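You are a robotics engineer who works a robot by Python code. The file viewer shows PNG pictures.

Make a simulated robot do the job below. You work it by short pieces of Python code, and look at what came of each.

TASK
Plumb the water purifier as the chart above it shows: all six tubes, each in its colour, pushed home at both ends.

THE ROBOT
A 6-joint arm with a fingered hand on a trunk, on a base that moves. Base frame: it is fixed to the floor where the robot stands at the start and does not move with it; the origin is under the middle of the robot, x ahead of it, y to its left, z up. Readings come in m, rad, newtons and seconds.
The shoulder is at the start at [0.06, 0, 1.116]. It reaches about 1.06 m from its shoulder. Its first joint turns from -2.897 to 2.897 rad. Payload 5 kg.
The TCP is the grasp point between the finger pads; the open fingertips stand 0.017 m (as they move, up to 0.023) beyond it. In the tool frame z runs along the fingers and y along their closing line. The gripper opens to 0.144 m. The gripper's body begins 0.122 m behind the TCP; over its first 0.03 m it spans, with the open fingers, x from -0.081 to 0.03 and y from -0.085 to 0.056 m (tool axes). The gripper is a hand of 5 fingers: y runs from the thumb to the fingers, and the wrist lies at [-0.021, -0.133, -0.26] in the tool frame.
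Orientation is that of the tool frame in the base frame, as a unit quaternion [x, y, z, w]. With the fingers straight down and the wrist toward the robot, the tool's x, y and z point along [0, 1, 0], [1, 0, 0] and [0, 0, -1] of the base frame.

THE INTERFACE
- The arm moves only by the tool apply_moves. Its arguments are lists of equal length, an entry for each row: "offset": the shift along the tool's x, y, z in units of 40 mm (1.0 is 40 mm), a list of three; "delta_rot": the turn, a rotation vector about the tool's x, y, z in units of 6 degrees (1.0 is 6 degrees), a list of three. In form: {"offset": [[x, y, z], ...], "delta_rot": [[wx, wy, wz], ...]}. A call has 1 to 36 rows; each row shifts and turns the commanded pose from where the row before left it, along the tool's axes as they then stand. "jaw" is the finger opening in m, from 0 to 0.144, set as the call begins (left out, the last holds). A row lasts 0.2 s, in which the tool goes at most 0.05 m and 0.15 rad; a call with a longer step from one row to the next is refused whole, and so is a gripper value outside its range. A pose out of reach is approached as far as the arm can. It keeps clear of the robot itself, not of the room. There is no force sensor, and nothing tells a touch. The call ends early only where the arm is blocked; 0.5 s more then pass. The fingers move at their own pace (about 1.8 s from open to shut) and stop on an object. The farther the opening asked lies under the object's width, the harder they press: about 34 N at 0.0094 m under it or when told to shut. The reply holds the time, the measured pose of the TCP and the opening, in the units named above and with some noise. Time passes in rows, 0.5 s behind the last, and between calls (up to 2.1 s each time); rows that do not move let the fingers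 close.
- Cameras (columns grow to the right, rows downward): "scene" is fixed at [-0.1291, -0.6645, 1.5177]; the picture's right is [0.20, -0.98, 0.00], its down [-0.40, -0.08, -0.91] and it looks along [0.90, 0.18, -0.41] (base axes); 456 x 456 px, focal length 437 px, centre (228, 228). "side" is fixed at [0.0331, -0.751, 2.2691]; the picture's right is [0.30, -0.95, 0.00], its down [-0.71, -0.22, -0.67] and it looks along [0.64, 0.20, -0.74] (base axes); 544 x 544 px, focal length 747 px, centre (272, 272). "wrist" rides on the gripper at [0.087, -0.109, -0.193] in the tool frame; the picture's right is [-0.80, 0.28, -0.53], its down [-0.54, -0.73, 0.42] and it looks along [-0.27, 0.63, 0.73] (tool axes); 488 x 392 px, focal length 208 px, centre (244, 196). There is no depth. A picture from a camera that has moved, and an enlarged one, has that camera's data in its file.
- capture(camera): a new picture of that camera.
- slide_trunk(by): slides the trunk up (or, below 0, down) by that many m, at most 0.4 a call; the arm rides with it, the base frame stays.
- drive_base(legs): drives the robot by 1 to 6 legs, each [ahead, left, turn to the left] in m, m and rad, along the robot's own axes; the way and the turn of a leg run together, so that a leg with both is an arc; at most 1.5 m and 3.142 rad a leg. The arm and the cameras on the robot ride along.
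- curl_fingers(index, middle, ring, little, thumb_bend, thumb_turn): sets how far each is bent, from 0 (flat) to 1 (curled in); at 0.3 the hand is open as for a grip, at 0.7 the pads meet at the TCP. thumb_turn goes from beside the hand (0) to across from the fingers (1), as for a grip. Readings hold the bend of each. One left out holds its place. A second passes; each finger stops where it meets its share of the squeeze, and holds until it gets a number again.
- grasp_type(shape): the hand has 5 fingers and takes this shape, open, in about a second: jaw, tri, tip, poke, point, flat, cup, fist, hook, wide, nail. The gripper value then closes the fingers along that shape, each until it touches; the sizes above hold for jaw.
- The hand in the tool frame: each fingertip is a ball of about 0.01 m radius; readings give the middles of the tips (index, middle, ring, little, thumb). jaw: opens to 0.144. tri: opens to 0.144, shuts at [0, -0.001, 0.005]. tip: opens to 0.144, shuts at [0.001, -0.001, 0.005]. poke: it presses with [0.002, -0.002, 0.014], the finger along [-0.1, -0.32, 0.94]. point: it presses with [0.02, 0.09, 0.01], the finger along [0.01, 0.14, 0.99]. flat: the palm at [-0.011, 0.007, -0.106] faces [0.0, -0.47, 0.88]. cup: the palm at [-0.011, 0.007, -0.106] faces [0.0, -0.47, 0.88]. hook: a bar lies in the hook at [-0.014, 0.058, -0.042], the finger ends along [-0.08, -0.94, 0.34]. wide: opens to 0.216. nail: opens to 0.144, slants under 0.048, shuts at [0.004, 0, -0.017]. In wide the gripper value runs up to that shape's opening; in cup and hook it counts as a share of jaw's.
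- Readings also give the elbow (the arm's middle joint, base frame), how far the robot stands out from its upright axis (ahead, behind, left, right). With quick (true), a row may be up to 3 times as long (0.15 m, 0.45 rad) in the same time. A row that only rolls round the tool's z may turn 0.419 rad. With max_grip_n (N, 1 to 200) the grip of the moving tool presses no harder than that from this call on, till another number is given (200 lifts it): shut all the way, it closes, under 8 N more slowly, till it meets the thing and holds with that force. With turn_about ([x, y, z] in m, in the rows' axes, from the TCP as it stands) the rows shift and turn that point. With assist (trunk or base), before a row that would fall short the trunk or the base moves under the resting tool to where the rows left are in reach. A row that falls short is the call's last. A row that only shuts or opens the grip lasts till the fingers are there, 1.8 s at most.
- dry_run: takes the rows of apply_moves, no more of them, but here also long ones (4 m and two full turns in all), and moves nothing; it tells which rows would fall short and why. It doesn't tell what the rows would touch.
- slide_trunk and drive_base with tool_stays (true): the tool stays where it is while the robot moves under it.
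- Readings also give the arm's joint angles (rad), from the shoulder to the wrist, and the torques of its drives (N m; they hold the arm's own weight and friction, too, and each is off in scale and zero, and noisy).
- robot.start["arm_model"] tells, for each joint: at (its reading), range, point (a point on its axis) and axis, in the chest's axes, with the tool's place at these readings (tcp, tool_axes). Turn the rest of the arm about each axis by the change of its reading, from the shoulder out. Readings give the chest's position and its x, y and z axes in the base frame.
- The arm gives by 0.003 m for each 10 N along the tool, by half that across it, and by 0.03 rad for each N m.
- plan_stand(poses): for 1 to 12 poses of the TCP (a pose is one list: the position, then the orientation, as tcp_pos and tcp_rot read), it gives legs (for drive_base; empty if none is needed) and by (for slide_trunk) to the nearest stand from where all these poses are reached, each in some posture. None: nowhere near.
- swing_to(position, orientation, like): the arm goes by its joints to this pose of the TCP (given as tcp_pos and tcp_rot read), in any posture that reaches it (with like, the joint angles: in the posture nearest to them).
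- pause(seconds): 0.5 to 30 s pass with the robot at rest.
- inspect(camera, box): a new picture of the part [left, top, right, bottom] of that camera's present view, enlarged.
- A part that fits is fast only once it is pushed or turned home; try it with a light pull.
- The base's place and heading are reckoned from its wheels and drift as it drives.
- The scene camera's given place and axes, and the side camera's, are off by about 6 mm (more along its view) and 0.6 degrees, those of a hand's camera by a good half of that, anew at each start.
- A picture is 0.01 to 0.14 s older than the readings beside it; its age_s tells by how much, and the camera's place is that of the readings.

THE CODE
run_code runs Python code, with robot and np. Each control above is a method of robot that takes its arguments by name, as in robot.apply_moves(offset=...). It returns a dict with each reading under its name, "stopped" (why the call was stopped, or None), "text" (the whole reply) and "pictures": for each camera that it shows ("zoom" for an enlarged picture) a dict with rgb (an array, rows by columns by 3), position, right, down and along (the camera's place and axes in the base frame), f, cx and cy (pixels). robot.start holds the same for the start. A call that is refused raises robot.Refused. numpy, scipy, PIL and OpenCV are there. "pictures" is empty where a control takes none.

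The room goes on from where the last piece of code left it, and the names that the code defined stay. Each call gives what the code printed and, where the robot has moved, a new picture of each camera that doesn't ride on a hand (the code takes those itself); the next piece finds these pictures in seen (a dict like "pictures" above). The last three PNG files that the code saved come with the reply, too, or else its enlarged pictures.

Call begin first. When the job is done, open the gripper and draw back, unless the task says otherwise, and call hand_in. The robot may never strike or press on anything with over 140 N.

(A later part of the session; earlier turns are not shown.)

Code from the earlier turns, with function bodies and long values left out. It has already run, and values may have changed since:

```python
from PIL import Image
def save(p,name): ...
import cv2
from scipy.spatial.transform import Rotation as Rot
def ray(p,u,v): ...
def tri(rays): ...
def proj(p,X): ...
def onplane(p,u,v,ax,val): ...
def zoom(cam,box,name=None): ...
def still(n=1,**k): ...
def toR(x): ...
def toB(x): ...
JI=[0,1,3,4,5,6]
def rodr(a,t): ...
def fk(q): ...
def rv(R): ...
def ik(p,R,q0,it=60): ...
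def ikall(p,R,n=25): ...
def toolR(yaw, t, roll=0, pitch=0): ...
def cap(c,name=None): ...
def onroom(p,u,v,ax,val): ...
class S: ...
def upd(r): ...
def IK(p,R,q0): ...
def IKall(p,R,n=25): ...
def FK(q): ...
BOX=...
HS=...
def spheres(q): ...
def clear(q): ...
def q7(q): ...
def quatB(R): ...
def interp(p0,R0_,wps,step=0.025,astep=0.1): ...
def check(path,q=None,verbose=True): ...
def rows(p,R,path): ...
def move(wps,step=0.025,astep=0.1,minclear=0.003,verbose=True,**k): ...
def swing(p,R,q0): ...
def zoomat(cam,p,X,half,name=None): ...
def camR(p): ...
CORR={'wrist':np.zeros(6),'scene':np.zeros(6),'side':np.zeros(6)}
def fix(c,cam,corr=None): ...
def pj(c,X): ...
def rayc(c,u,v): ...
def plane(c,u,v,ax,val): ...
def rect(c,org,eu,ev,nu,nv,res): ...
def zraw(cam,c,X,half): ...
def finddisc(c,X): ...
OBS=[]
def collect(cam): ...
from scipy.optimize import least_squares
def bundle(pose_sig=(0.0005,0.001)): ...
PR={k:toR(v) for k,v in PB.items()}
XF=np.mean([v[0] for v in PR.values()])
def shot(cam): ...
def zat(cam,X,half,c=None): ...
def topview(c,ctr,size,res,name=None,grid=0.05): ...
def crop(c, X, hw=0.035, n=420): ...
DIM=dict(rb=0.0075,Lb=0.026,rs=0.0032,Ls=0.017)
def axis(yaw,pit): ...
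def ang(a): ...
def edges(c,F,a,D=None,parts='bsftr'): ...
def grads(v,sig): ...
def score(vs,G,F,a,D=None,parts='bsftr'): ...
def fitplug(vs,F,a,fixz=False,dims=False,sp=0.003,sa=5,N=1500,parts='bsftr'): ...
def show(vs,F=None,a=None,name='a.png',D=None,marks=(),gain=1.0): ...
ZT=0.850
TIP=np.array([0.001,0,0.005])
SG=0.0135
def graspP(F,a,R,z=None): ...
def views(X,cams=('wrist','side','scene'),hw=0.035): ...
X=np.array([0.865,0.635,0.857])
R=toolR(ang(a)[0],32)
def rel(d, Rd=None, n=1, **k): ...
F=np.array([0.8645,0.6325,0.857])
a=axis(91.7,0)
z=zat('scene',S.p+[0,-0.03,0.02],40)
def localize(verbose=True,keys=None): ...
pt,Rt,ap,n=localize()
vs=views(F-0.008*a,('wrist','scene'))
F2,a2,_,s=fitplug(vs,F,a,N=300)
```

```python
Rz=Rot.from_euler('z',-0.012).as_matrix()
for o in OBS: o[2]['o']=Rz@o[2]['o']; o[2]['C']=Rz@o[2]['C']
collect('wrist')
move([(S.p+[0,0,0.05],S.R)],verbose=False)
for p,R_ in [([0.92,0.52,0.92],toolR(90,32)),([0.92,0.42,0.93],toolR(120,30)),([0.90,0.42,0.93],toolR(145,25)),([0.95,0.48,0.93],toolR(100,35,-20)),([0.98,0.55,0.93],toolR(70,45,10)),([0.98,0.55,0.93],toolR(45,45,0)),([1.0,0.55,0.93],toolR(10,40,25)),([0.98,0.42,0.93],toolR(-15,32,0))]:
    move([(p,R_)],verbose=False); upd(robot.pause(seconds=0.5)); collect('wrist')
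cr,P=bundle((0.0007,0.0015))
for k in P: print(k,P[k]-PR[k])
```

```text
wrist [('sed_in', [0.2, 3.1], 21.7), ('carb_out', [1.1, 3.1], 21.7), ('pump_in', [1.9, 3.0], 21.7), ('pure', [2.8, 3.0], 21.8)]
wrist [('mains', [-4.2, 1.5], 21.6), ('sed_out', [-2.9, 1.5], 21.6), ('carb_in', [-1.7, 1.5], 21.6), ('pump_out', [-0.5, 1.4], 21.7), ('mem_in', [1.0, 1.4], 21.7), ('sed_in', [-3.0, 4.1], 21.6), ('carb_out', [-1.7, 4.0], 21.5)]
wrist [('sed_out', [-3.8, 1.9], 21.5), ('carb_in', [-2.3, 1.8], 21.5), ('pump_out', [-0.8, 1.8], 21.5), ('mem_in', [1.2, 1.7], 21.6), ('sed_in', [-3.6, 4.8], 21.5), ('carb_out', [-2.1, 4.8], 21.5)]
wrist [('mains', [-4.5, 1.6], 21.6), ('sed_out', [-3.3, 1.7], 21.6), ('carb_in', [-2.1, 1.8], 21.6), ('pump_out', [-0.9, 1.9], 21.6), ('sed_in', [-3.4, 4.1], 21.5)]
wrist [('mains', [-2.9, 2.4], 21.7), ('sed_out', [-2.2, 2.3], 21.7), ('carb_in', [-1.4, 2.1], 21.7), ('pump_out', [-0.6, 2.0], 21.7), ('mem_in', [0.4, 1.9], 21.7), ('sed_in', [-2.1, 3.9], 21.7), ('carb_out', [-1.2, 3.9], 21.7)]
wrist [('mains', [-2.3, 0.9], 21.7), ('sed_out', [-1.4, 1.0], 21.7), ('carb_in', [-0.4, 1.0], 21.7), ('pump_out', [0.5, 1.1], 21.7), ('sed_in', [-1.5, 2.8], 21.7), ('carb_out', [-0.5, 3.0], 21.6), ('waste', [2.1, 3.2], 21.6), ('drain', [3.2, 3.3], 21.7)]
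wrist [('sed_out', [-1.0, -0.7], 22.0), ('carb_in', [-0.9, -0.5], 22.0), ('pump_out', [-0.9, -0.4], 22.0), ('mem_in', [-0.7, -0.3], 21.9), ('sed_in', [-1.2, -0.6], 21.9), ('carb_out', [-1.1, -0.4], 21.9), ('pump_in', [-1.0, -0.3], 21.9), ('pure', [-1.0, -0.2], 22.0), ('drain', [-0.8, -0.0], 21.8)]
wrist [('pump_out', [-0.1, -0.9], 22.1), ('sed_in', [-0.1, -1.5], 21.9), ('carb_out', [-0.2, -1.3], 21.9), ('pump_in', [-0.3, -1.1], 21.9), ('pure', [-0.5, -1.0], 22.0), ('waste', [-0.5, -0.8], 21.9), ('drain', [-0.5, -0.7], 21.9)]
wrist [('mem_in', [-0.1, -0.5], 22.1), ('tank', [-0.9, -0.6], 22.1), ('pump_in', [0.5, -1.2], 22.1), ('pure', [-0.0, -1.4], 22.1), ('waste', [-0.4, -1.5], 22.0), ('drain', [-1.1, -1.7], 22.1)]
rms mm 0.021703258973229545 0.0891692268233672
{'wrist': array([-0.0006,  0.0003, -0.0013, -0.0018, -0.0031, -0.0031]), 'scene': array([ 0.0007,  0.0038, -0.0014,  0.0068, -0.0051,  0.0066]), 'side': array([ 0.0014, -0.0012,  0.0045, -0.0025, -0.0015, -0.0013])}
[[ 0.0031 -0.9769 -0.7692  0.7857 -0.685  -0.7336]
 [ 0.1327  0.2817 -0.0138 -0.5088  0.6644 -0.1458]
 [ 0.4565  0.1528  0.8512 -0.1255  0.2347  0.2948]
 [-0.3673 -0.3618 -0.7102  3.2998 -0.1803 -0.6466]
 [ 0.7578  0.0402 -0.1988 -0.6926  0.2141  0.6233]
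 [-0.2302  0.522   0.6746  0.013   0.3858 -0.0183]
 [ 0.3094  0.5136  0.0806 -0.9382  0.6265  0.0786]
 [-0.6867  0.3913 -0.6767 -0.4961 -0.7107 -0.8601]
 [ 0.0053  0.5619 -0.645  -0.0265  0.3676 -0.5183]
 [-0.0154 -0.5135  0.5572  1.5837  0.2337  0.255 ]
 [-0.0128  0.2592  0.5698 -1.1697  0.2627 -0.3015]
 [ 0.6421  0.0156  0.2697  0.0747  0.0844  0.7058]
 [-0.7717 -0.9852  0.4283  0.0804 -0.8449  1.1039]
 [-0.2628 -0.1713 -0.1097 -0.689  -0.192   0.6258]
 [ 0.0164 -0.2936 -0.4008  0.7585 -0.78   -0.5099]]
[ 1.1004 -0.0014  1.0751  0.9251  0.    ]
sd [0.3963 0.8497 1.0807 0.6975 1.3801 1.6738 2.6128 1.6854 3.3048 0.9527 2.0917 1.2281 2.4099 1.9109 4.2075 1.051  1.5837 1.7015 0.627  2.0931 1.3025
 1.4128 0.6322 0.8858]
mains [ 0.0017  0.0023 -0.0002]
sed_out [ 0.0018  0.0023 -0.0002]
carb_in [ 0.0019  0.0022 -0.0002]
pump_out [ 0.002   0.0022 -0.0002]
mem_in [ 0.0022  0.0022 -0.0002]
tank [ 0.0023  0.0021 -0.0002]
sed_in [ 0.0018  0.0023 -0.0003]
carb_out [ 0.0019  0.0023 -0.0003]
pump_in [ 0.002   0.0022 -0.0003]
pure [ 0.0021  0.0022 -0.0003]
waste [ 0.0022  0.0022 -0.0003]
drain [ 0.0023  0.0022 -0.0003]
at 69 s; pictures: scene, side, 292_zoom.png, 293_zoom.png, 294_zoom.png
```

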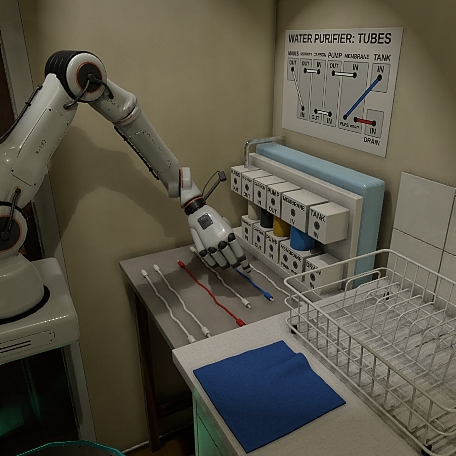

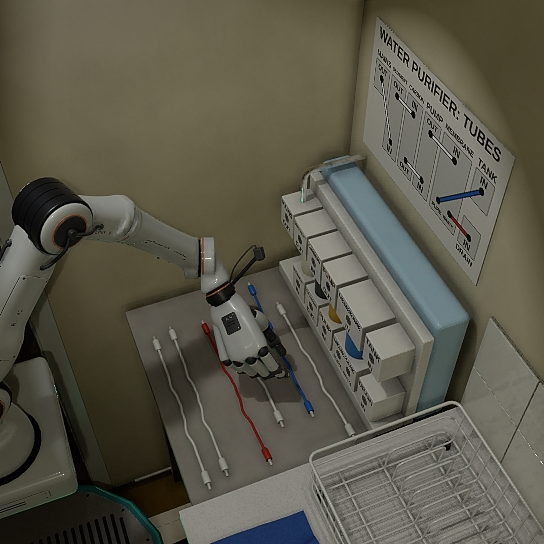

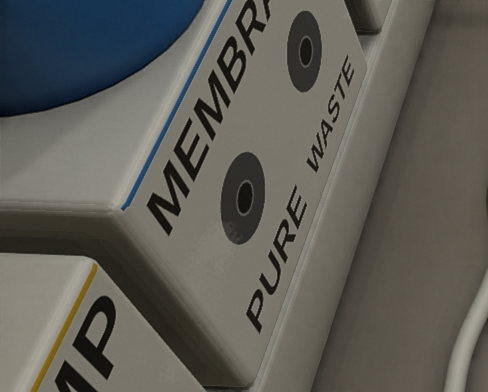

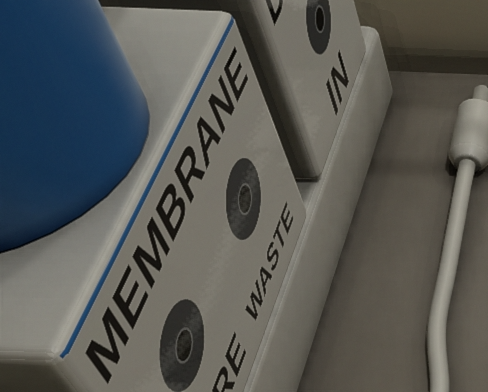

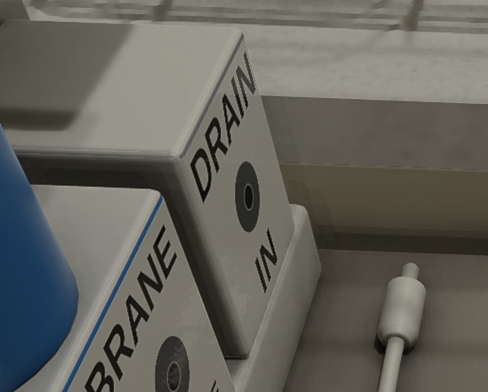

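```python
PR=dict(P); CORR.update(cr); XF=1.1004
X=np.array([0.866,0.628,0.857]); vs=views(X,('side','scene'))
F,a,_,s=fitplug(vs,[0.866,0.635,0.8575],axis(92,2),N=400,sp=0.002,sa=3); print(F,ang(a),s)
R=toolR(ang(a)[0],32); ah=axis(ang(a)[0],0)
move([([0.94,0.48,0.94],toolR(15,38)),([0.90,0.55,0.93],toolR(50,38)),(graspP(F,ah,R,0.90),R)],verbose=False)
move([(graspP(F,ah,R,0.866),R)],step=0.012)
vs=views(F-0.008*a,('wrist','scene')); F2,a2,_,s=fitplug(vs,F,a,N=200,sp=0.002,sa=3); print(F2,ang(a2),s)
def tips(): return [S.p+S.R@np.array(S.r['fingertips'][i]) for i in (0,4)]
show(vs,F2,a2,'a.png',gain=1.6,marks=tips()); print(tips())
```

```text
[0.8654 0.6338 0.8579] (np.float64(92.16927172498828), np.float64(2.0830373664245396)) 0.8386372018675877
path 4 worst (0.027, 'curl2', 'table', 3) maxjump 0.03 limit margin 0.21 qend [-0.17  0.52  2.34 -0.49 -0.69  1.22]
at [0.8647 0.619  0.8713] err mm [-1.3  2.3  1.6] deg [0.42 0.38 0.03] open 0.0341
[0.8654 0.6337 0.8578] (np.float64(91.99200389358654), np.float64(2.20207362220925)) 0.823875700106058
[array([0.892 , 0.6233, 0.8656]), array([0.8358, 0.6212, 0.8676])]
at 75 s; pictures: scene, side, a.png
```

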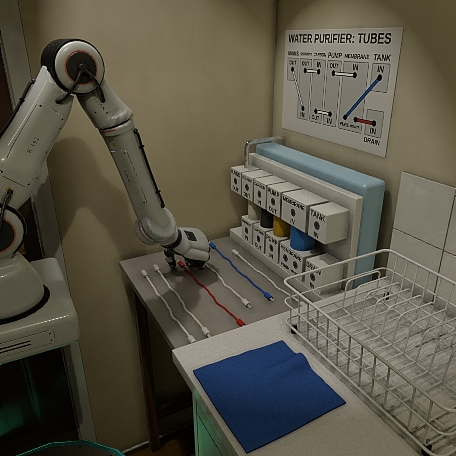

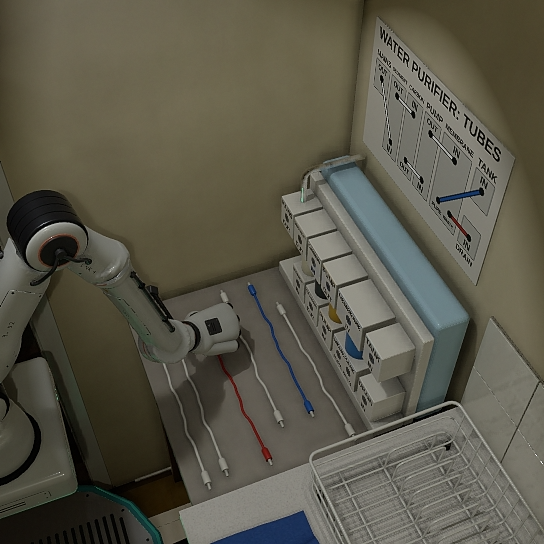

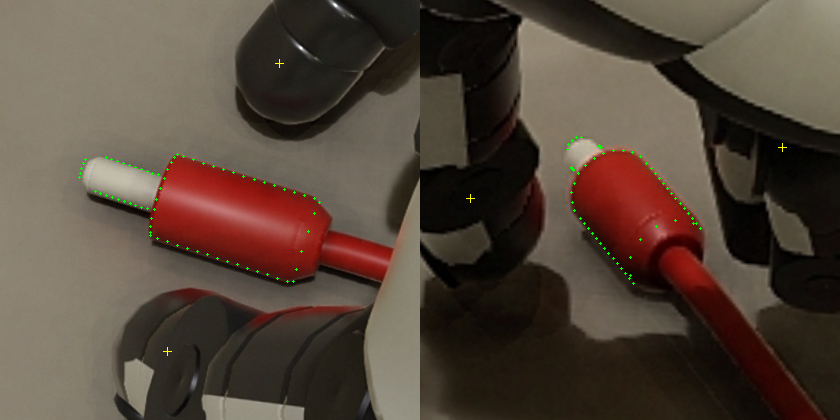

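```python
print(S.r['joint torques'])
for d in [[0.0015,-0.002,-0.003],[0,0,-0.002],[0,0,-0.0015]]:
    r=rel(d); print(S.p,r['joint torques'],tips())
r=still(1,jaw=0.0,max_grip_n=15); upd(r); print(r['opening'],r['fingertips'],r['bend'])
vs=views(F-0.008*a,('wrist','scene')); show(vs,F2,a2,'a.png',gain=1.6,marks=tips())
```

```text
[0.69, -24.73, -0.02, -8.56, 0.47, -2.21, -0.15]
[0.8664 0.6156 0.8678] [1.79, -23.61, 0.0, -8.8, 0.24, -1.81, -0.29] [array([0.8937, 0.6199, 0.8621]), array([0.8373, 0.6178, 0.8653])]
[0.8666 0.6147 0.8674] [1.81, -20.85, 0.29, -7.38, 0.24, -1.29, -0.46] [array([0.894 , 0.6191, 0.8617]), array([0.8369, 0.6157, 0.8646])]
[0.8678 0.616  0.8667] [1.69, -20.54, 0.0, -6.81, 0.32, -0.91, -0.58] [array([0.8944, 0.6203, 0.8626]), array([0.8383, 0.6187, 0.8634])]
0.0179 [[0.0015, 0.0198, 0.0054], [-0.0125, -0.0061, -0.0661], [-0.0351, -0.0104, -0.0792], [-0.0522, -0.0111, -0.088], [0.0021, -0.0253, 0.0047]] [0.63, 0.93, 0.95, 0.96, 0.64, 1.0]
at 77 s; pictures: scene, side, a.png
```

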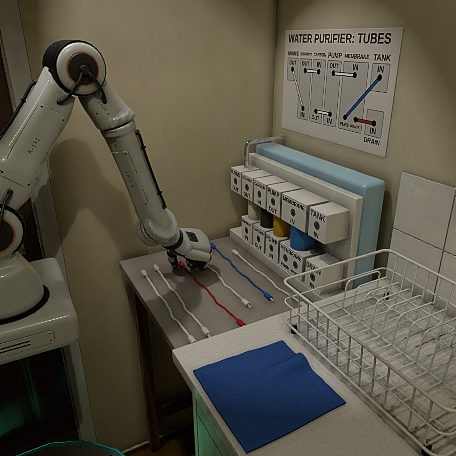

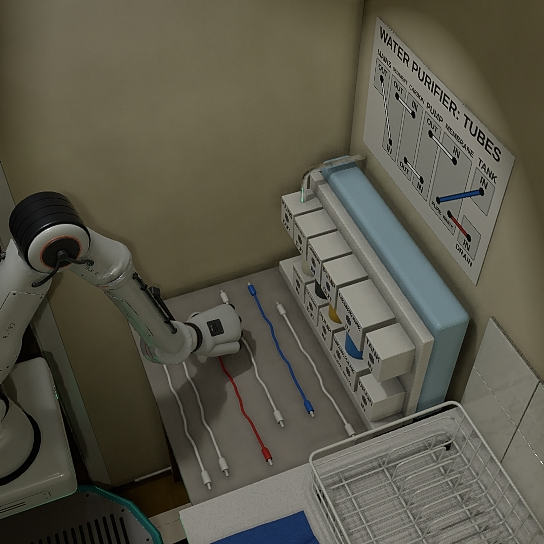

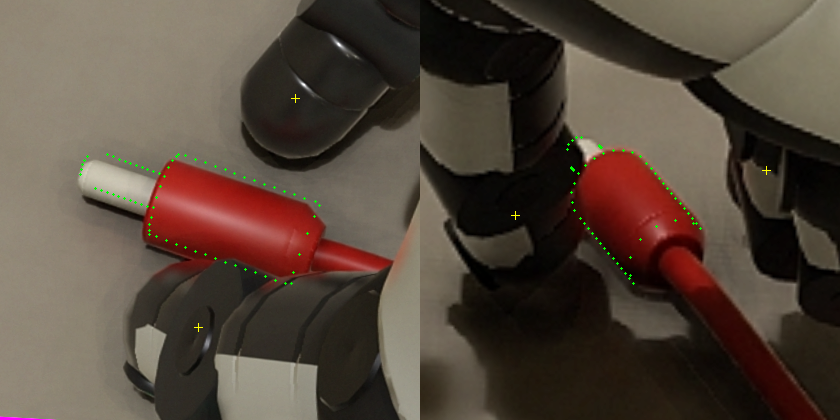

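```python
r=rel([0,0,0.001]); print(r['opening'],r['fingertips'],r['joint torques'])
r=upd(still(5)); print(r['opening'],r['fingertips'],r['bend'],r['joint torques'],tips())
vs=views(F-0.008*a,('wrist','scene')); show(vs,F2,a2,'a.png',gain=1.6,marks=tips())
```

```text
0.0033 [[0.0015, 0.0108, 0.0059], [-0.0125, -0.0061, -0.0661], [-0.0351, -0.0104, -0.0792], [-0.0522, -0.0111, -0.088], [0.003, -0.0198, 0.0053]] [1.29, -20.97, -0.33, -7.34, 0.42, -1.33, -0.58]
0.0079 [[0.0025, 0.0102, 0.0054], [-0.0123, -0.0051, -0.0739], [-0.0346, -0.009, -0.0855], [-0.0508, -0.0105, -0.0945], [0.0028, -0.0159, 0.004]] [0.7, 0.96, 0.98, 0.99, 0.67, 1.0] [1.16, -21.47, -0.05, -6.65, 0.29, -1.38, -0.45] [array([0.8777, 0.6199, 0.8633]), array([0.8517, 0.6184, 0.8647])]
at 79 s; pictures: scene, side, a.png
```

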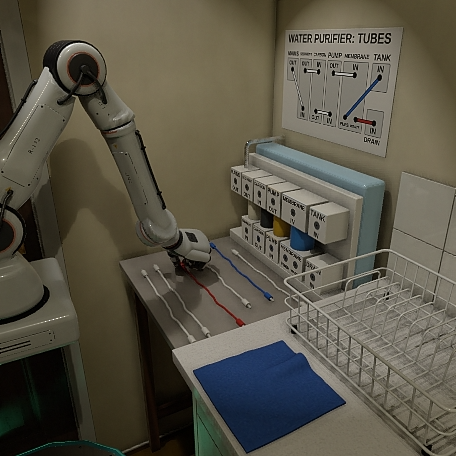

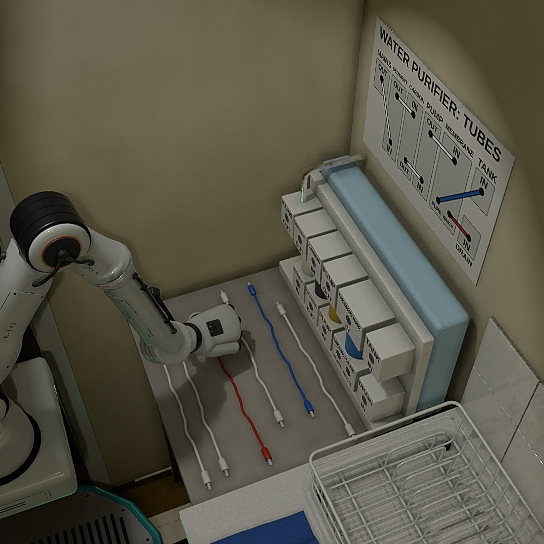

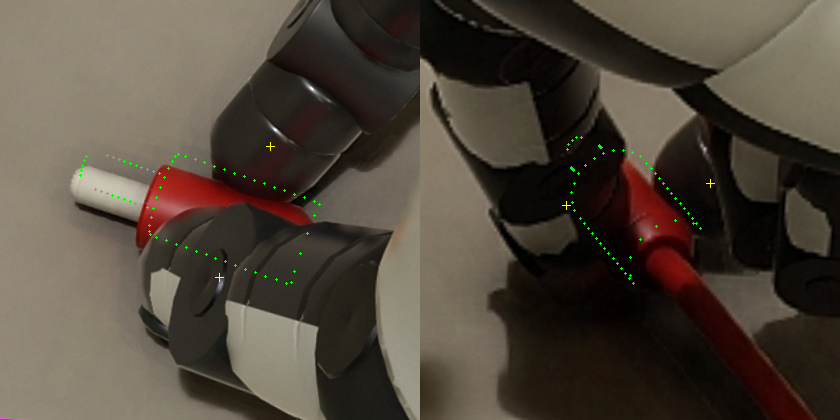

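```python
def Jac(q,c):
    p,R,pts,axs=fk(q); pts=pts@S.cR.T+S.cp; axs=axs@S.cR.T
    return np.cross(axs,c-pts),axs   # rows: joint
dt=np.array([1.69,-20.54,-6.81,0.32,-0.91,-0.58])-np.array([0.69,-24.73,-8.56,0.47,-2.21,-0.15])
Jv,Jw=Jac(S.q,FK(S.q)[0])
wr=np.linalg.solve(np.hstack([Jv,Jw]),-dt); print(wr)
for n,c in [('tcp',[0,0,0.005]),('idx',[0,0.027,0.005]),('thumb',[0,-0.028,0.005]),('curl',[-0.02,0.025,-0.045]),('little',[-0.06,0.025,-0.06])]:
    Jv,_=Jac(S.q,FK(S.q)[0]+S.R@np.array(c)); f,rs,_,_=np.linalg.lstsq(Jv,-dt,rcond=None); print(n,f,rs,-Jv[:,2]*8)
print(dt)
z=zat('scene',S.p+[0,-0.03,0.01],38); Image.fromarray(cv2.resize(np.clip(z['rgb']*2.2,0,255).astype(np.uint8),None,fx=2,fy=2,interpolation=cv2.INTER_CUBIC)).save('b.png')
```

```text
[-1.8791  1.7514  9.2472 -0.2469  0.0355 -0.2598]
tcp [-1.7415  1.1403  9.0013] [0.0518] [-0.003   4.1142  2.3928 -0.3146  1.2165 -0.314 ]
idx [-1.8817  0.9345  8.604 ] [0.1517] [-0.0033  4.3287  2.6073 -0.3079  1.3718 -0.2211]
thumb [-1.5673  1.3628  9.4215] [0.0193] [-0.0028  3.8917  2.1703 -0.3216  1.0554 -0.4104]
curl [-1.9578  1.113   8.7064] [0.2485] [-0.0035  4.2719  2.5505 -0.2137  1.2358 -0.0186]
little [-2.032   1.3305  8.8836] [0.395] [-0.0038  4.2325  2.511  -0.1233  1.1166  0.1811]
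[ 1.    4.19  1.75 -0.15  1.3  -0.43]
at 79 s; pictures: b.png
```

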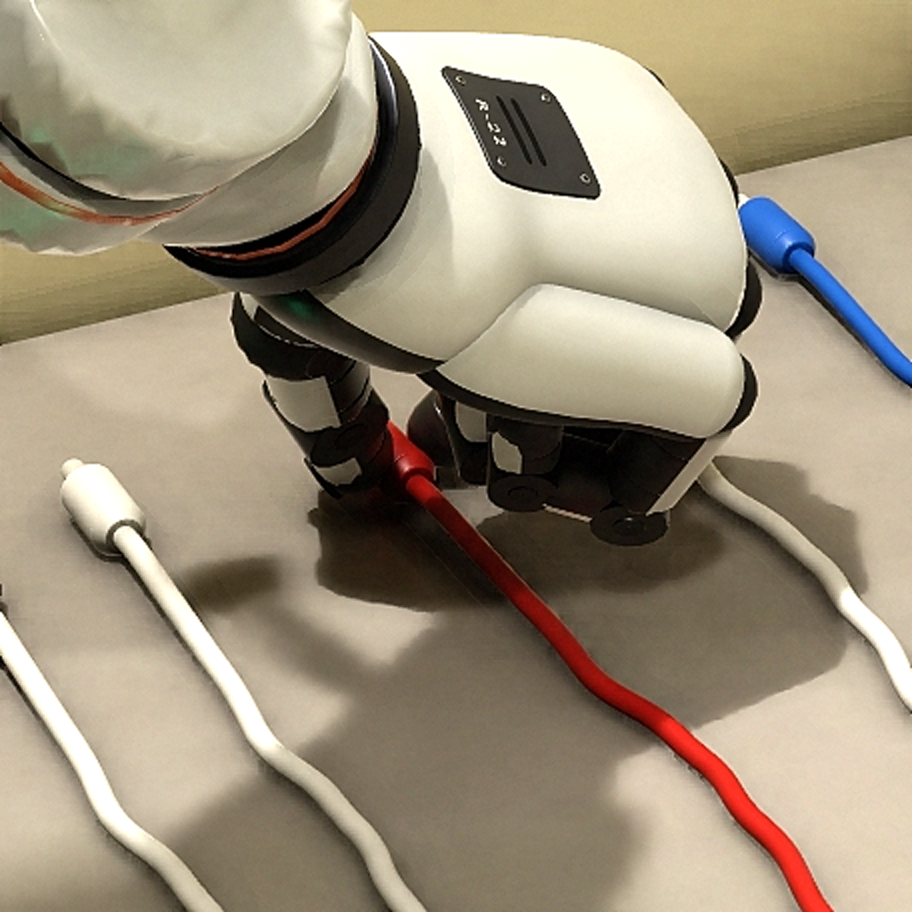

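```python
r=rel([0,0,0.03],n=5); print(r['opening'],r['fingertips'],r['joint torques'],tips())
Xc=np.mean(tips(),0)
vs=views(Xc,('wrist','scene')); show(vs,None,None,'a.png',gain=1.8,marks=tips())
```

```text
0.0 [[0.0018, 0.0055, 0.0063], [-0.0124, -0.006, -0.0685], [-0.0346, -0.01, -0.0796], [-0.0523, -0.012, -0.0879], [-0.0001, -0.0106, 0.0031]] [1.34, -23.46, -0.2, -9.88, 0.28, -2.29, -0.04] [array([0.8726, 0.6198, 0.888 ]), array([0.8567, 0.6158, 0.8898])]
at 80 s; pictures: scene, side, a.png
```

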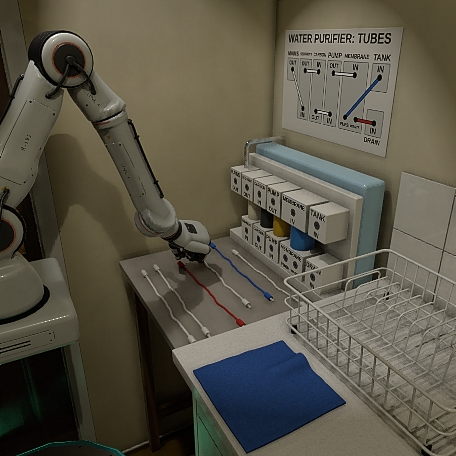

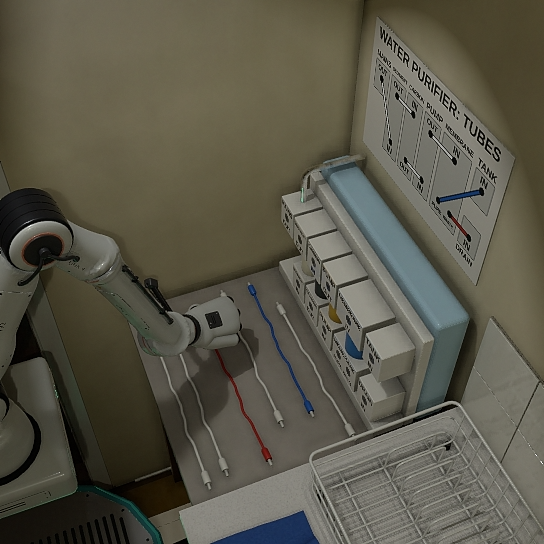

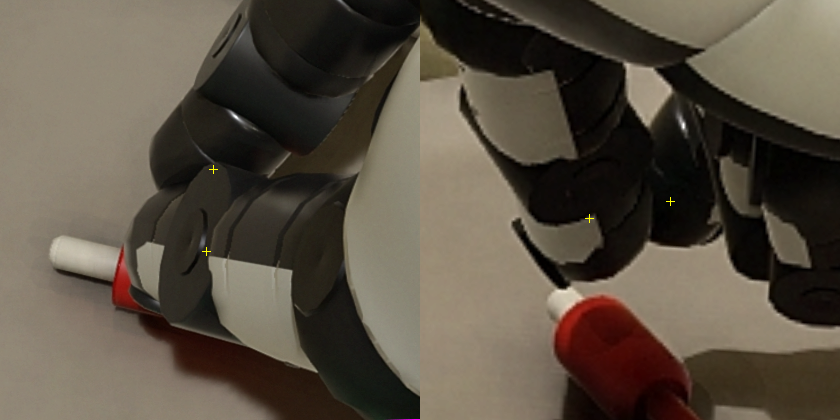

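```python
move([([0.90,0.5,0.98],toolR(80,20))],verbose=False,jaw=0.03)
r=upd(robot.grasp_type(shape='nail'))
sc=shot('scene'); p=np.array([0.88,0.30,1.0]); d=p-sc['o']; d/=np.linalg.norm(d); yw,pt_=ang(d); print(yw,pt_)
R=toolR(yw,pt_); print(R[:,0],d)
for q in IKall(p,R): print(np.round(q,2),clear(q))
path=interp(S.p,S.R,[(p,R)]); check(path)
```

```text
61.4198283691648 -28.742705417500378
[ 0.4194  0.77   -0.4809] [ 0.4194  0.77   -0.4809]
[-0.14  0.25  2.13 -1.4   0.95  1.07] (0.108, 'curl2', 'rack')
[-0.14  0.25  2.13  2.24 -0.95 -1.57] (0.108, 'curl2', 'rack')
path 10 worst (0.108, 'curl2', 'rack', 9) maxjump 1.21 limit margin 0.22 qend [-0.14  0.25  2.13 -1.4   0.95  1.07]
at 83 s; pictures: scene, side
```

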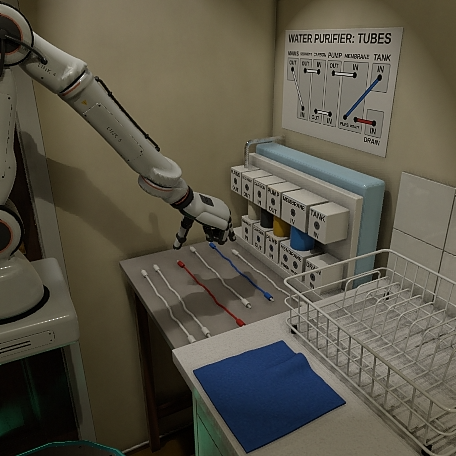

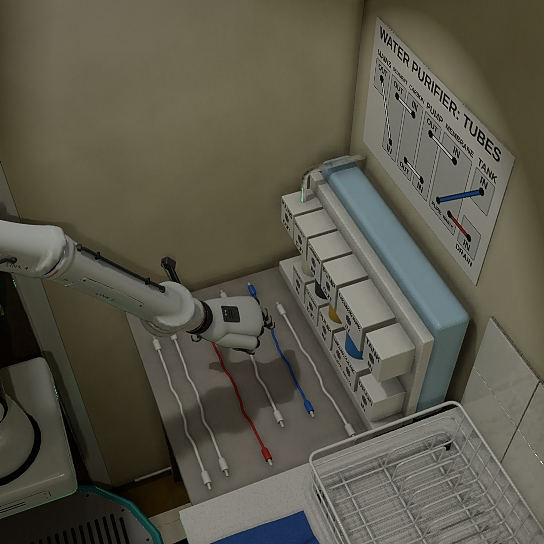

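```python
swing(p,R,[-0.14,0.25,2.13,2.24,-0.95,-1.57])
def toolview(cam,ctr,eu,ev,hw=0.05,n=500,gain=2.2):
    c=shot(cam); X=S.p+S.R@np.array(ctr); L=np.linalg.norm(X-c['o']); z=zat(cam,X,max(38,int(c['f']*hw/L*1.2)),c)
    res=2*hw/n; im=rect(z,X,S.R@np.array(eu),S.R@np.array(ev),n,n,res); im=np.clip(im*gain,0,255).astype(np.uint8).copy()
    for i in (0,4):
        t=np.array(S.r['fingertips'][i])-ctr; cv2.circle(im,(int(n/2+t@eu/res),int(n/2+t@ev/res)),int(0.01/res),(255,255,0),1)
    for k in range(-5,6):
        g=int(n/2+k*0.01/res); cv2.line(im,(g,n-8),(g,n),(0,255,0),1); cv2.line(im,(0,g),(8,g),(0,255,0),1)
    cv2.drawMarker(im,(int(n/2-np.dot(ctr,eu)/res),int(n/2-np.dot(ctr,ev)/res)),(0,255,0),0,11,1)
    return im
ims=[]
for j in [0.03,0.014,0.004]:
    upd(still(1,jaw=j)); upd(still(5)); print(S.r['opening'],S.r['fingertips']); ims.append(toolview('scene',[0.003,0,-0.02],[0,1,0],[0,0,1]))
Image.fromarray(np.hstack(ims)).save('a.png')
upd(robot.grasp_type(shape='tip')); ims=[]
for j in [0.03,0.014]:
    upd(still(1,jaw=j)); upd(still(8)); print(S.r['opening'],S.r['fingertips']); ims.append(toolview('scene',[0.003,0,-0.02],[0,1,0],[0,0,1]))
Image.fromarray(np.hstack(ims)).save('b.png')
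```

```text
swing [-0.14  0.25  2.13  2.24 -0.95 -1.57] (0.033, 'idx1', 'blocks')
None [0.8791 0.2998 1.0007] [-0.145  0.251  2.128  2.25  -0.958 -1.571]
0.0299 [[0.003, 0.0247, -0.0156], [-0.0133, -0.0045, -0.0665], [-0.0358, -0.0108, -0.0781], [-0.0521, -0.0118, -0.0882], [0.0032, -0.0267, -0.017]]
0.013 [[0.004, 0.0168, -0.0153], [-0.0121, -0.0055, -0.0662], [-0.0347, -0.0102, -0.078], [-0.0508, -0.0122, -0.0879], [0.0023, -0.0183, -0.018]]
0.0038 [[0.0052, 0.0133, -0.0152], [-0.0119, -0.0055, -0.0673], [-0.0348, -0.0102, -0.0794], [-0.0522, -0.012, -0.0876], [0.0032, -0.0127, -0.0179]]
0.0268 [[0.0002, 0.0251, 0.0064], [-0.0124, -0.0054, -0.0675], [-0.0346, -0.0102, -0.078], [-0.0517, -0.0123, -0.0871], [0.0001, -0.0257, 0.005]]
0.0127 [[0.0009, 0.0154, 0.0064], [-0.0121, -0.005, -0.0665], [-0.0367, -0.01, -0.0778], [-0.0521, -0.0115, -0.0867], [0.0006, -0.0191, 0.0048]]
at 106 s; pictures: scene, side, a.png, b.png
```

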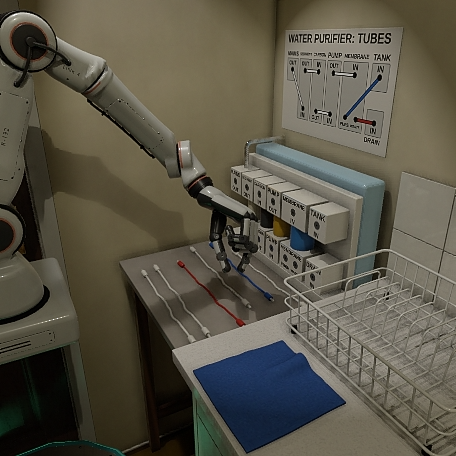

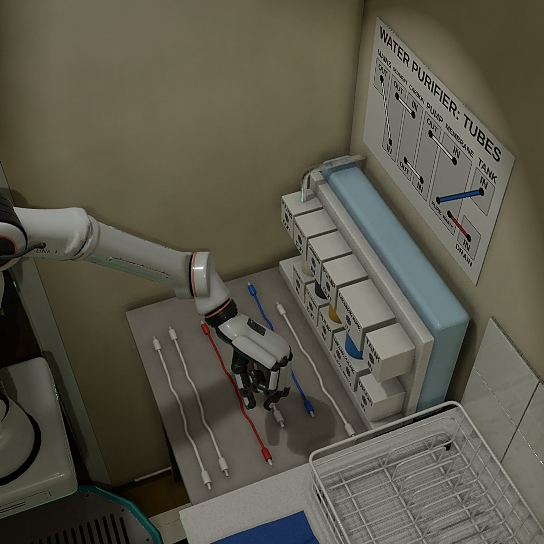

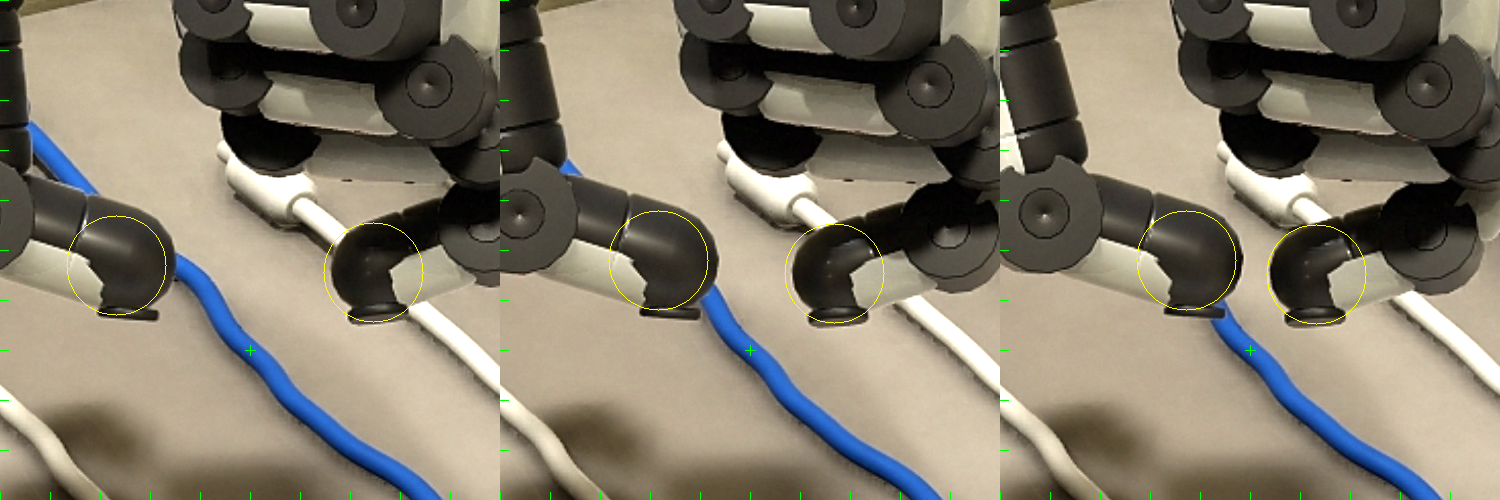

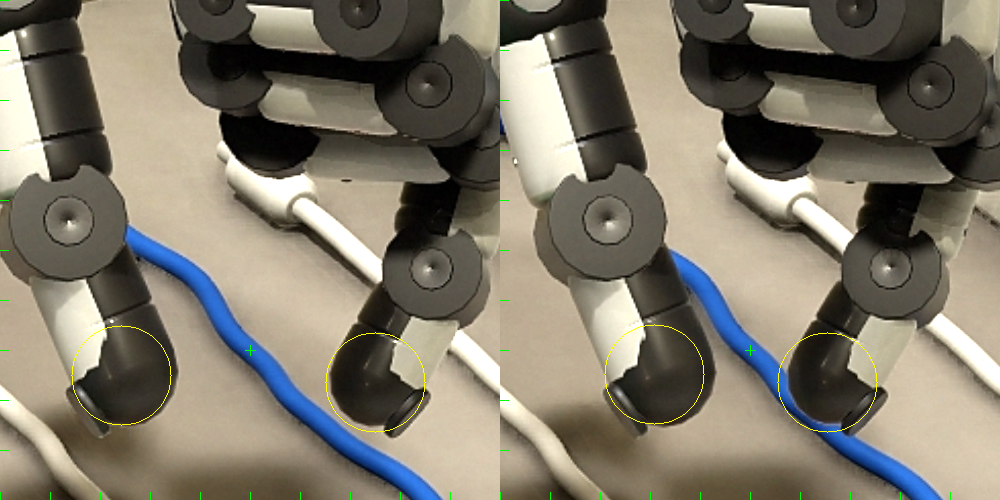

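```python
upd(robot.grasp_type(shape='nail')); upd(still(1,jaw=0.028))
TIP=np.array([0.0035,-0.0007,-0.0168])
HS[1]=('idx1',[0.004,0.042,-0.024],0.012); HS[2]=('idx2',[0.008,0.048,-0.05],0.014); HS[5]=('curl',[-0.013,0.02,-0.046],0.013); HS[6]=('curl2',[-0.058,0.03,-0.066],0.013)
HS[7]=('th1',[0.002,-0.05,-0.028],0.014); HS[8]=('th2',[0.002,-0.06,-0.07],0.02)
move([([0.94,0.42,0.98],toolR(10,15)),([0.95,0.45,0.95],toolR(0,38))])
X=np.array([0.866,0.628,0.857]); vs=views(X,('side','scene'))
F,a,_,s=fitplug(vs,[0.865,0.634,0.8578],axis(92,2),N=400,sp=0.003,sa=3); print(F,ang(a),s); show(vs,F,a,'b.png',gain=1.5)
R=toolR(ang(a)[0],28); ah=axis(ang(a)[0],0)
move([([0.92,0.52,0.92],toolR(45,38)),(graspP(F,ah,R,0.90),R)])
move([(graspP(F,ah,R,0.868),R)],step=0.012)
vs=views(F-0.008*a,('wrist','scene')); show(vs,F,a,'a.png',gain=1.6,marks=tips()); print(tips(),F-SG*ah,S.r['joint torques'])
```

```text
path 17 worst (0.103, 'curl2', 'table', 16) maxjump 0.19 limit margin 0.41 qend [-0.45  0.46  2.15  2.05 -1.03  0.5 ]
at [0.9502 0.4482 0.9492] err mm [ 0.2 -1.8 -0.8] deg [ 0.04 -0.05  0.05] open 0.0275
[0.8627 0.63   0.8592] (np.float64(96.17653541626225), np.float64(-0.9969174482609102)) 0.48780556306076883
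path 18 worst (0.045, 'idx1', 'table', 17) maxjump 0.19 limit margin 0.11 qend [-0.19  0.46  2.33 -0.61 -0.58  1.21]
at [0.8664 0.6234 0.883 ] err mm [ 2.   1.9 -0.5] deg [-0.23 -0.22 -0.18] open 0.0275
path 3 worst (0.013, 'idx1', 'table', 2) maxjump 0.03 limit margin 0.25 qend [-0.19  0.56  2.3  -0.51 -0.64  1.13]
at [0.863  0.6204 0.8518] err mm [-1.3 -1.   0.3] deg [0.1  0.38 0.  ] open 0.0275
[array([0.8869, 0.6193, 0.8678]), array([0.8393, 0.6132, 0.8678])] [0.8642 0.6166 0.8592] [0.58, -26.02, -0.55, -8.39, 0.33, -2.22, -0.15]
at 120 s; pictures: scene, side, b.png, a.png
```

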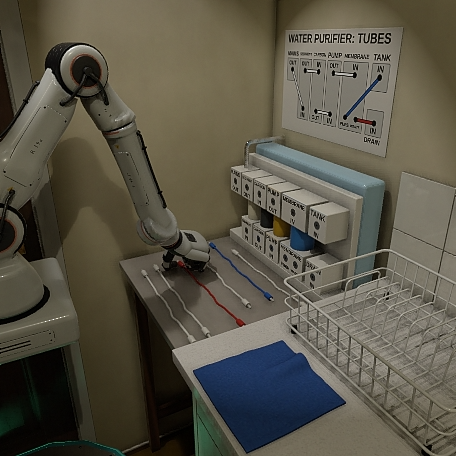

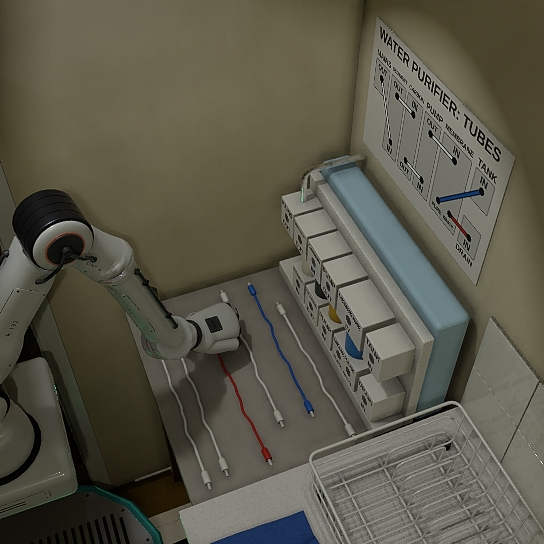

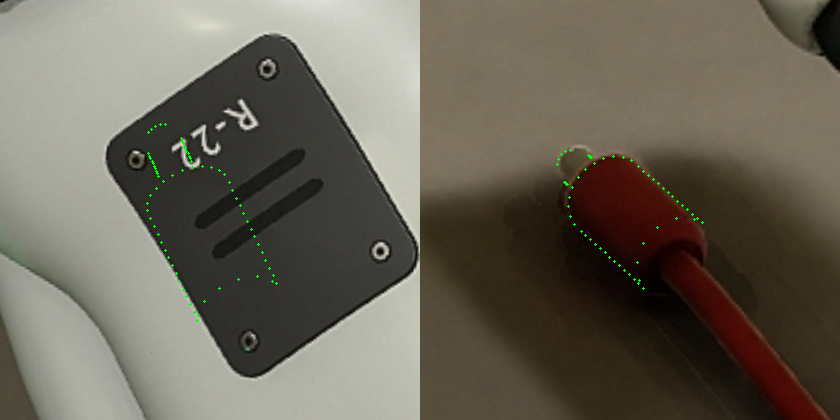

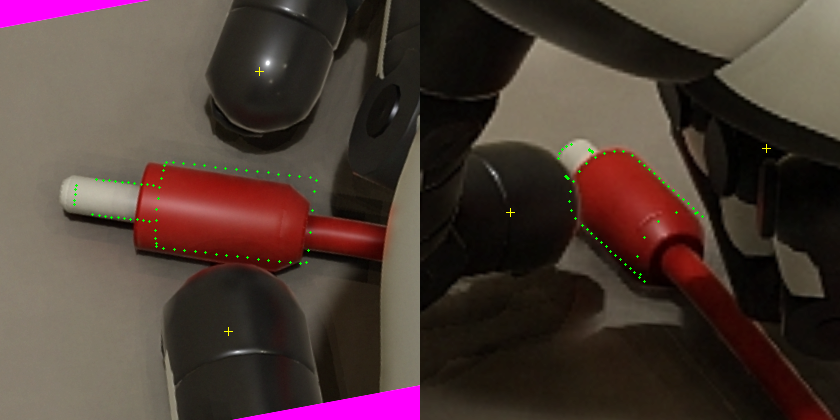

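```python
F,a,_,s=fitplug(vs,[0.8635,0.633,0.8578],axis(93,2),N=300,sp=0.002,sa=3); print(F,ang(a),s)
ah=axis(ang(a)[0],0); R=toolR(ang(a)[0],28)
move([(graspP(F,ah,R,0.8675),R)])
def tq(n=3):
    T=[]
    for i in range(n): T.append(np.array(upd(robot.pause(seconds=0.5))['joint torques'])[JI])
    return np.mean(T,0)
def force(t0,t1,c=None):
    p,R_,_=FK(S.q); Jv,_=Jac(S.q,p+R_@TIP); W=np.array([0.7,0.5,0.8,1.5,2,2])
    return np.linalg.lstsq(Jv*W[:,None],-(t1-t0)*W,rcond=None)[0]
def T(): return np.array(S.r['joint torques'])[JI]
rel([0,0,-0.001]); t0=T()
for i in range(8):
    rel([0,0,-0.001]); f=force(t0,T()); print(np.mean(tips(),0),np.round(f,1))
    if f[2]>3: break
vs=views(F-0.008*a,('wrist','scene')); show(vs,F,a,'a.png',gain=1.6,marks=tips())
```

```text
[0.863  0.6333 0.8581] (np.float64(93.91569596052686), np.float64(0.8826426596885231)) 0.7404935010891595
path 1 worst (0.012, 'idx1', 'table', 0) maxjump 0.10 limit margin 0.25 qend [-0.22  0.55  2.32 -0.42 -0.64  1.1 ]
at [0.8657 0.6238 0.8506] err mm [ 1.4 -0.8 -0.4] deg [ 0.08 -0.23  0.21] open 0.0275
[0.8651 0.6207 0.8661] [ 2.3  0.8 -2.1]
[0.8658 0.6213 0.8644] [ 2.1  1.1 -2.4]
[0.8643 0.6215 0.863 ] [ 1.1 -0.8 -0.3]
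[0.8653 0.621  0.8628] [ 1.7  0.8 -1.7]
[0.865  0.621  0.8625] [ 2.5 -0.1 -0.7]
[0.8653 0.6215 0.8618] [ 1.  -0.4  2.7]
[0.8655 0.6213 0.862 ] [ 2.1 -0.3  3.8]
at 125 s; pictures: scene, side, a.png
```

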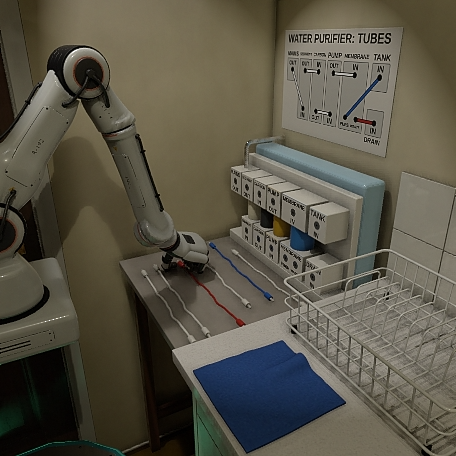

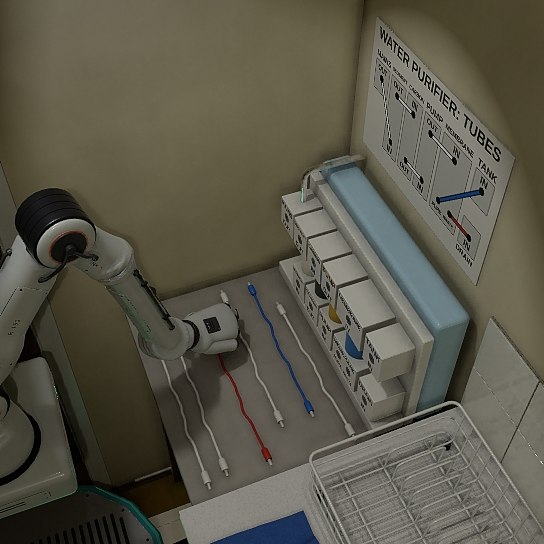

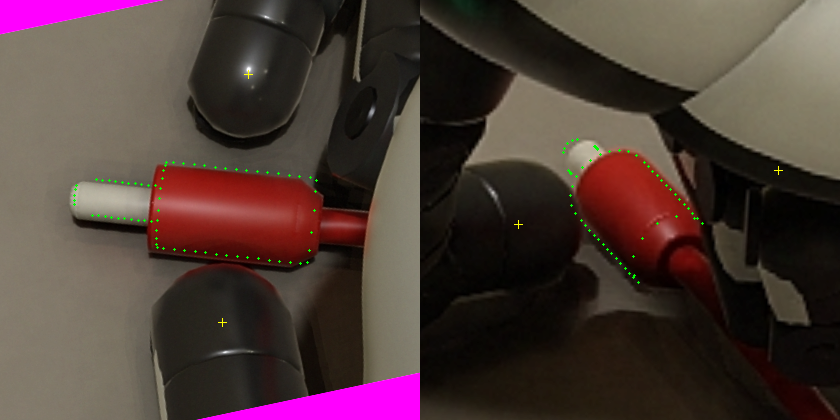

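```python
r=upd(still(1,jaw=0.0,max_grip_n=5)); print(r['opening'],r['fingertips'][0],r['fingertips'][4])
for i in range(3):
    r=upd(still(4)); print(r['opening'],r['fingertips'][0],r['fingertips'][4])
v1=views(np.mean(tips(),0),('wrist','scene')); show(v1,None,None,'a.png',gain=1.6,marks=tips())
r=rel([0,0,0.032],n=5); print(r['opening'],r['fingertips'][0],r['fingertips'][4])
vs=views(np.mean(tips(),0),('wrist','scene')); show(vs,None,None,'b.png',gain=1.6,marks=tips())
```

```text
0.0179 [0.0042, 0.0164, -0.0163] [0.0045, -0.0211, -0.0184]
0.0091 [0.0055, 0.0131, -0.0157] [0.005, -0.0191, -0.0189]
0.0091 [0.0055, 0.0131, -0.0157] [0.005, -0.0191, -0.0189]
0.0091 [0.0055, 0.0131, -0.0157] [0.005, -0.0191, -0.0189]
0.0088 [0.0048, 0.0136, -0.0161] [0.003, -0.0183, -0.0176]
at 130 s; pictures: scene, side, a.png, b.png
```

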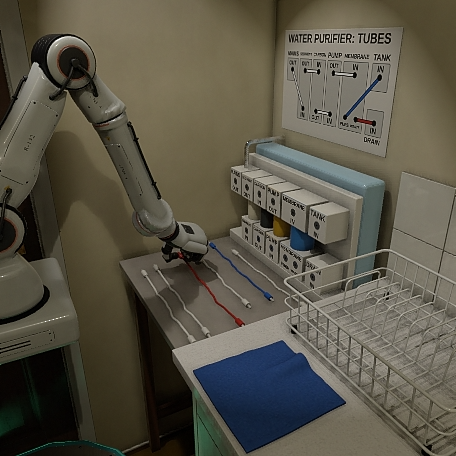

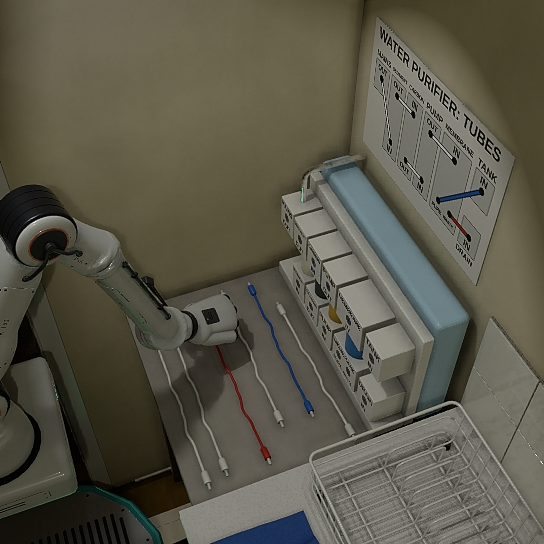

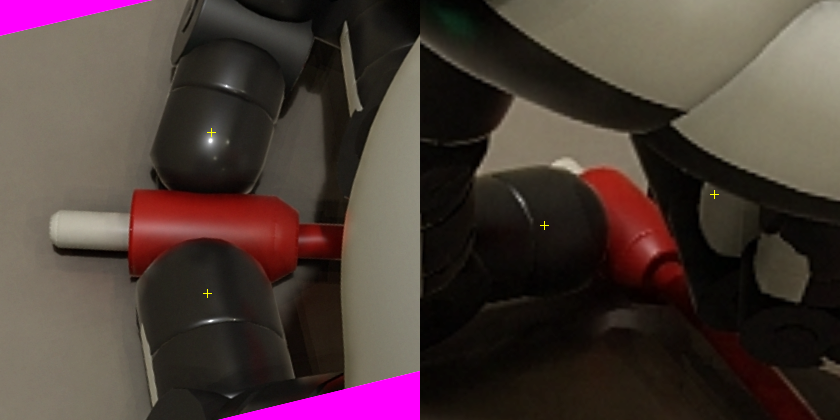

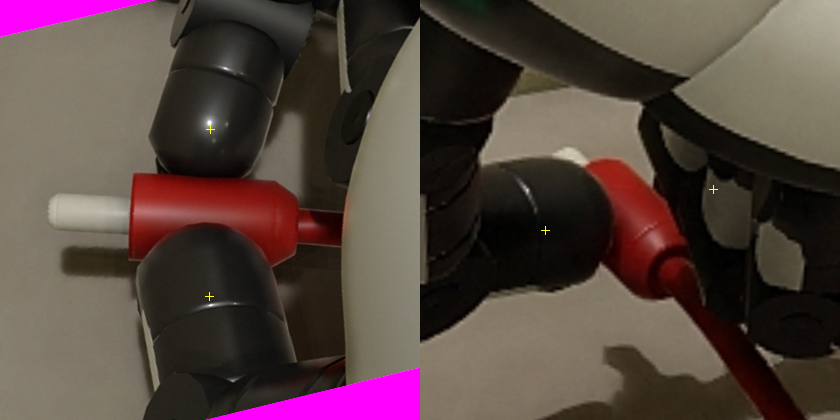

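```python
def inhand(cams=('wrist','scene'),name='a.png',N=300,sp=0.002,sa=5):
    F=S.p+S.R@S.Fh; a=S.R@S.ah
    vs=views(F-0.004*a,cams)
    F,a,_,s=fitplug(vs,F,a,N=N,sp=sp,sa=sa); show(vs,F,a,name,gain=1.6)
    S.Fh=S.R.T@(F-S.p); S.ah=S.R.T@a
    c=(np.array(S.r['fingertips'][0])+S.r['fingertips'][4])/2; d=c-S.Fh; al=d@S.ah
    print('F',F,'yaw/pitch',np.round(ang(a),1),'score %.2f'%s,'| tilt %.1f side %.1f'%(np.degrees(np.arctan2(S.ah[2],S.ah[0])),np.degrees(np.arcsin(S.ah[1]))),'grip at s=%.1f'%(al*1e3),'off',np.round((d-al*S.ah)*1e3,1),'open',S.r['opening'])
    return F,a
S.ah=np.array([np.cos(np.radians(28)),0,np.sin(np.radians(28))]); S.Fh=TIP+0.0135*S.ah+[0,-0.002,0.003]
inhand(N=600,sp=0.003)
for g in [10,16]:
    r=upd(still(6,jaw=0.0,max_grip_n=g)); print(g,r['opening'],r['fingertips'][0],r['fingertips'][4]); inhand(name='b%d.png'%g)
```

```text
F [0.8611 0.6336 0.8899] yaw/pitch [96.9  4.7] score 0.61 | tilt 23.3 side -2.9 grip at s=-13.0 off [ 1.7 -0.6 -4.1] open 0.0088
10 0.0077 [0.0048, 0.0127, -0.015] [0.0039, -0.0181, -0.0179]
F [0.8615 0.6345 0.8893] yaw/pitch [97.  5.] score 0.61 | tilt 23.1 side -3.0 grip at s=-13.4 off [ 1.8 -1.  -4.5] open 0.0077
16 0.0072 [0.0043, 0.0121, -0.0159] [0.0039, -0.0181, -0.0179]
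F [0.8616 0.6345 0.8892] yaw/pitch [96.2  5.3] score 0.59 | tilt 22.7 side -2.2 grip at s=-13.7 off [ 2.  -1.3 -4.9] open 0.0072
at 133 s; pictures: scene, side, a.png, b10.png, b16.png
```

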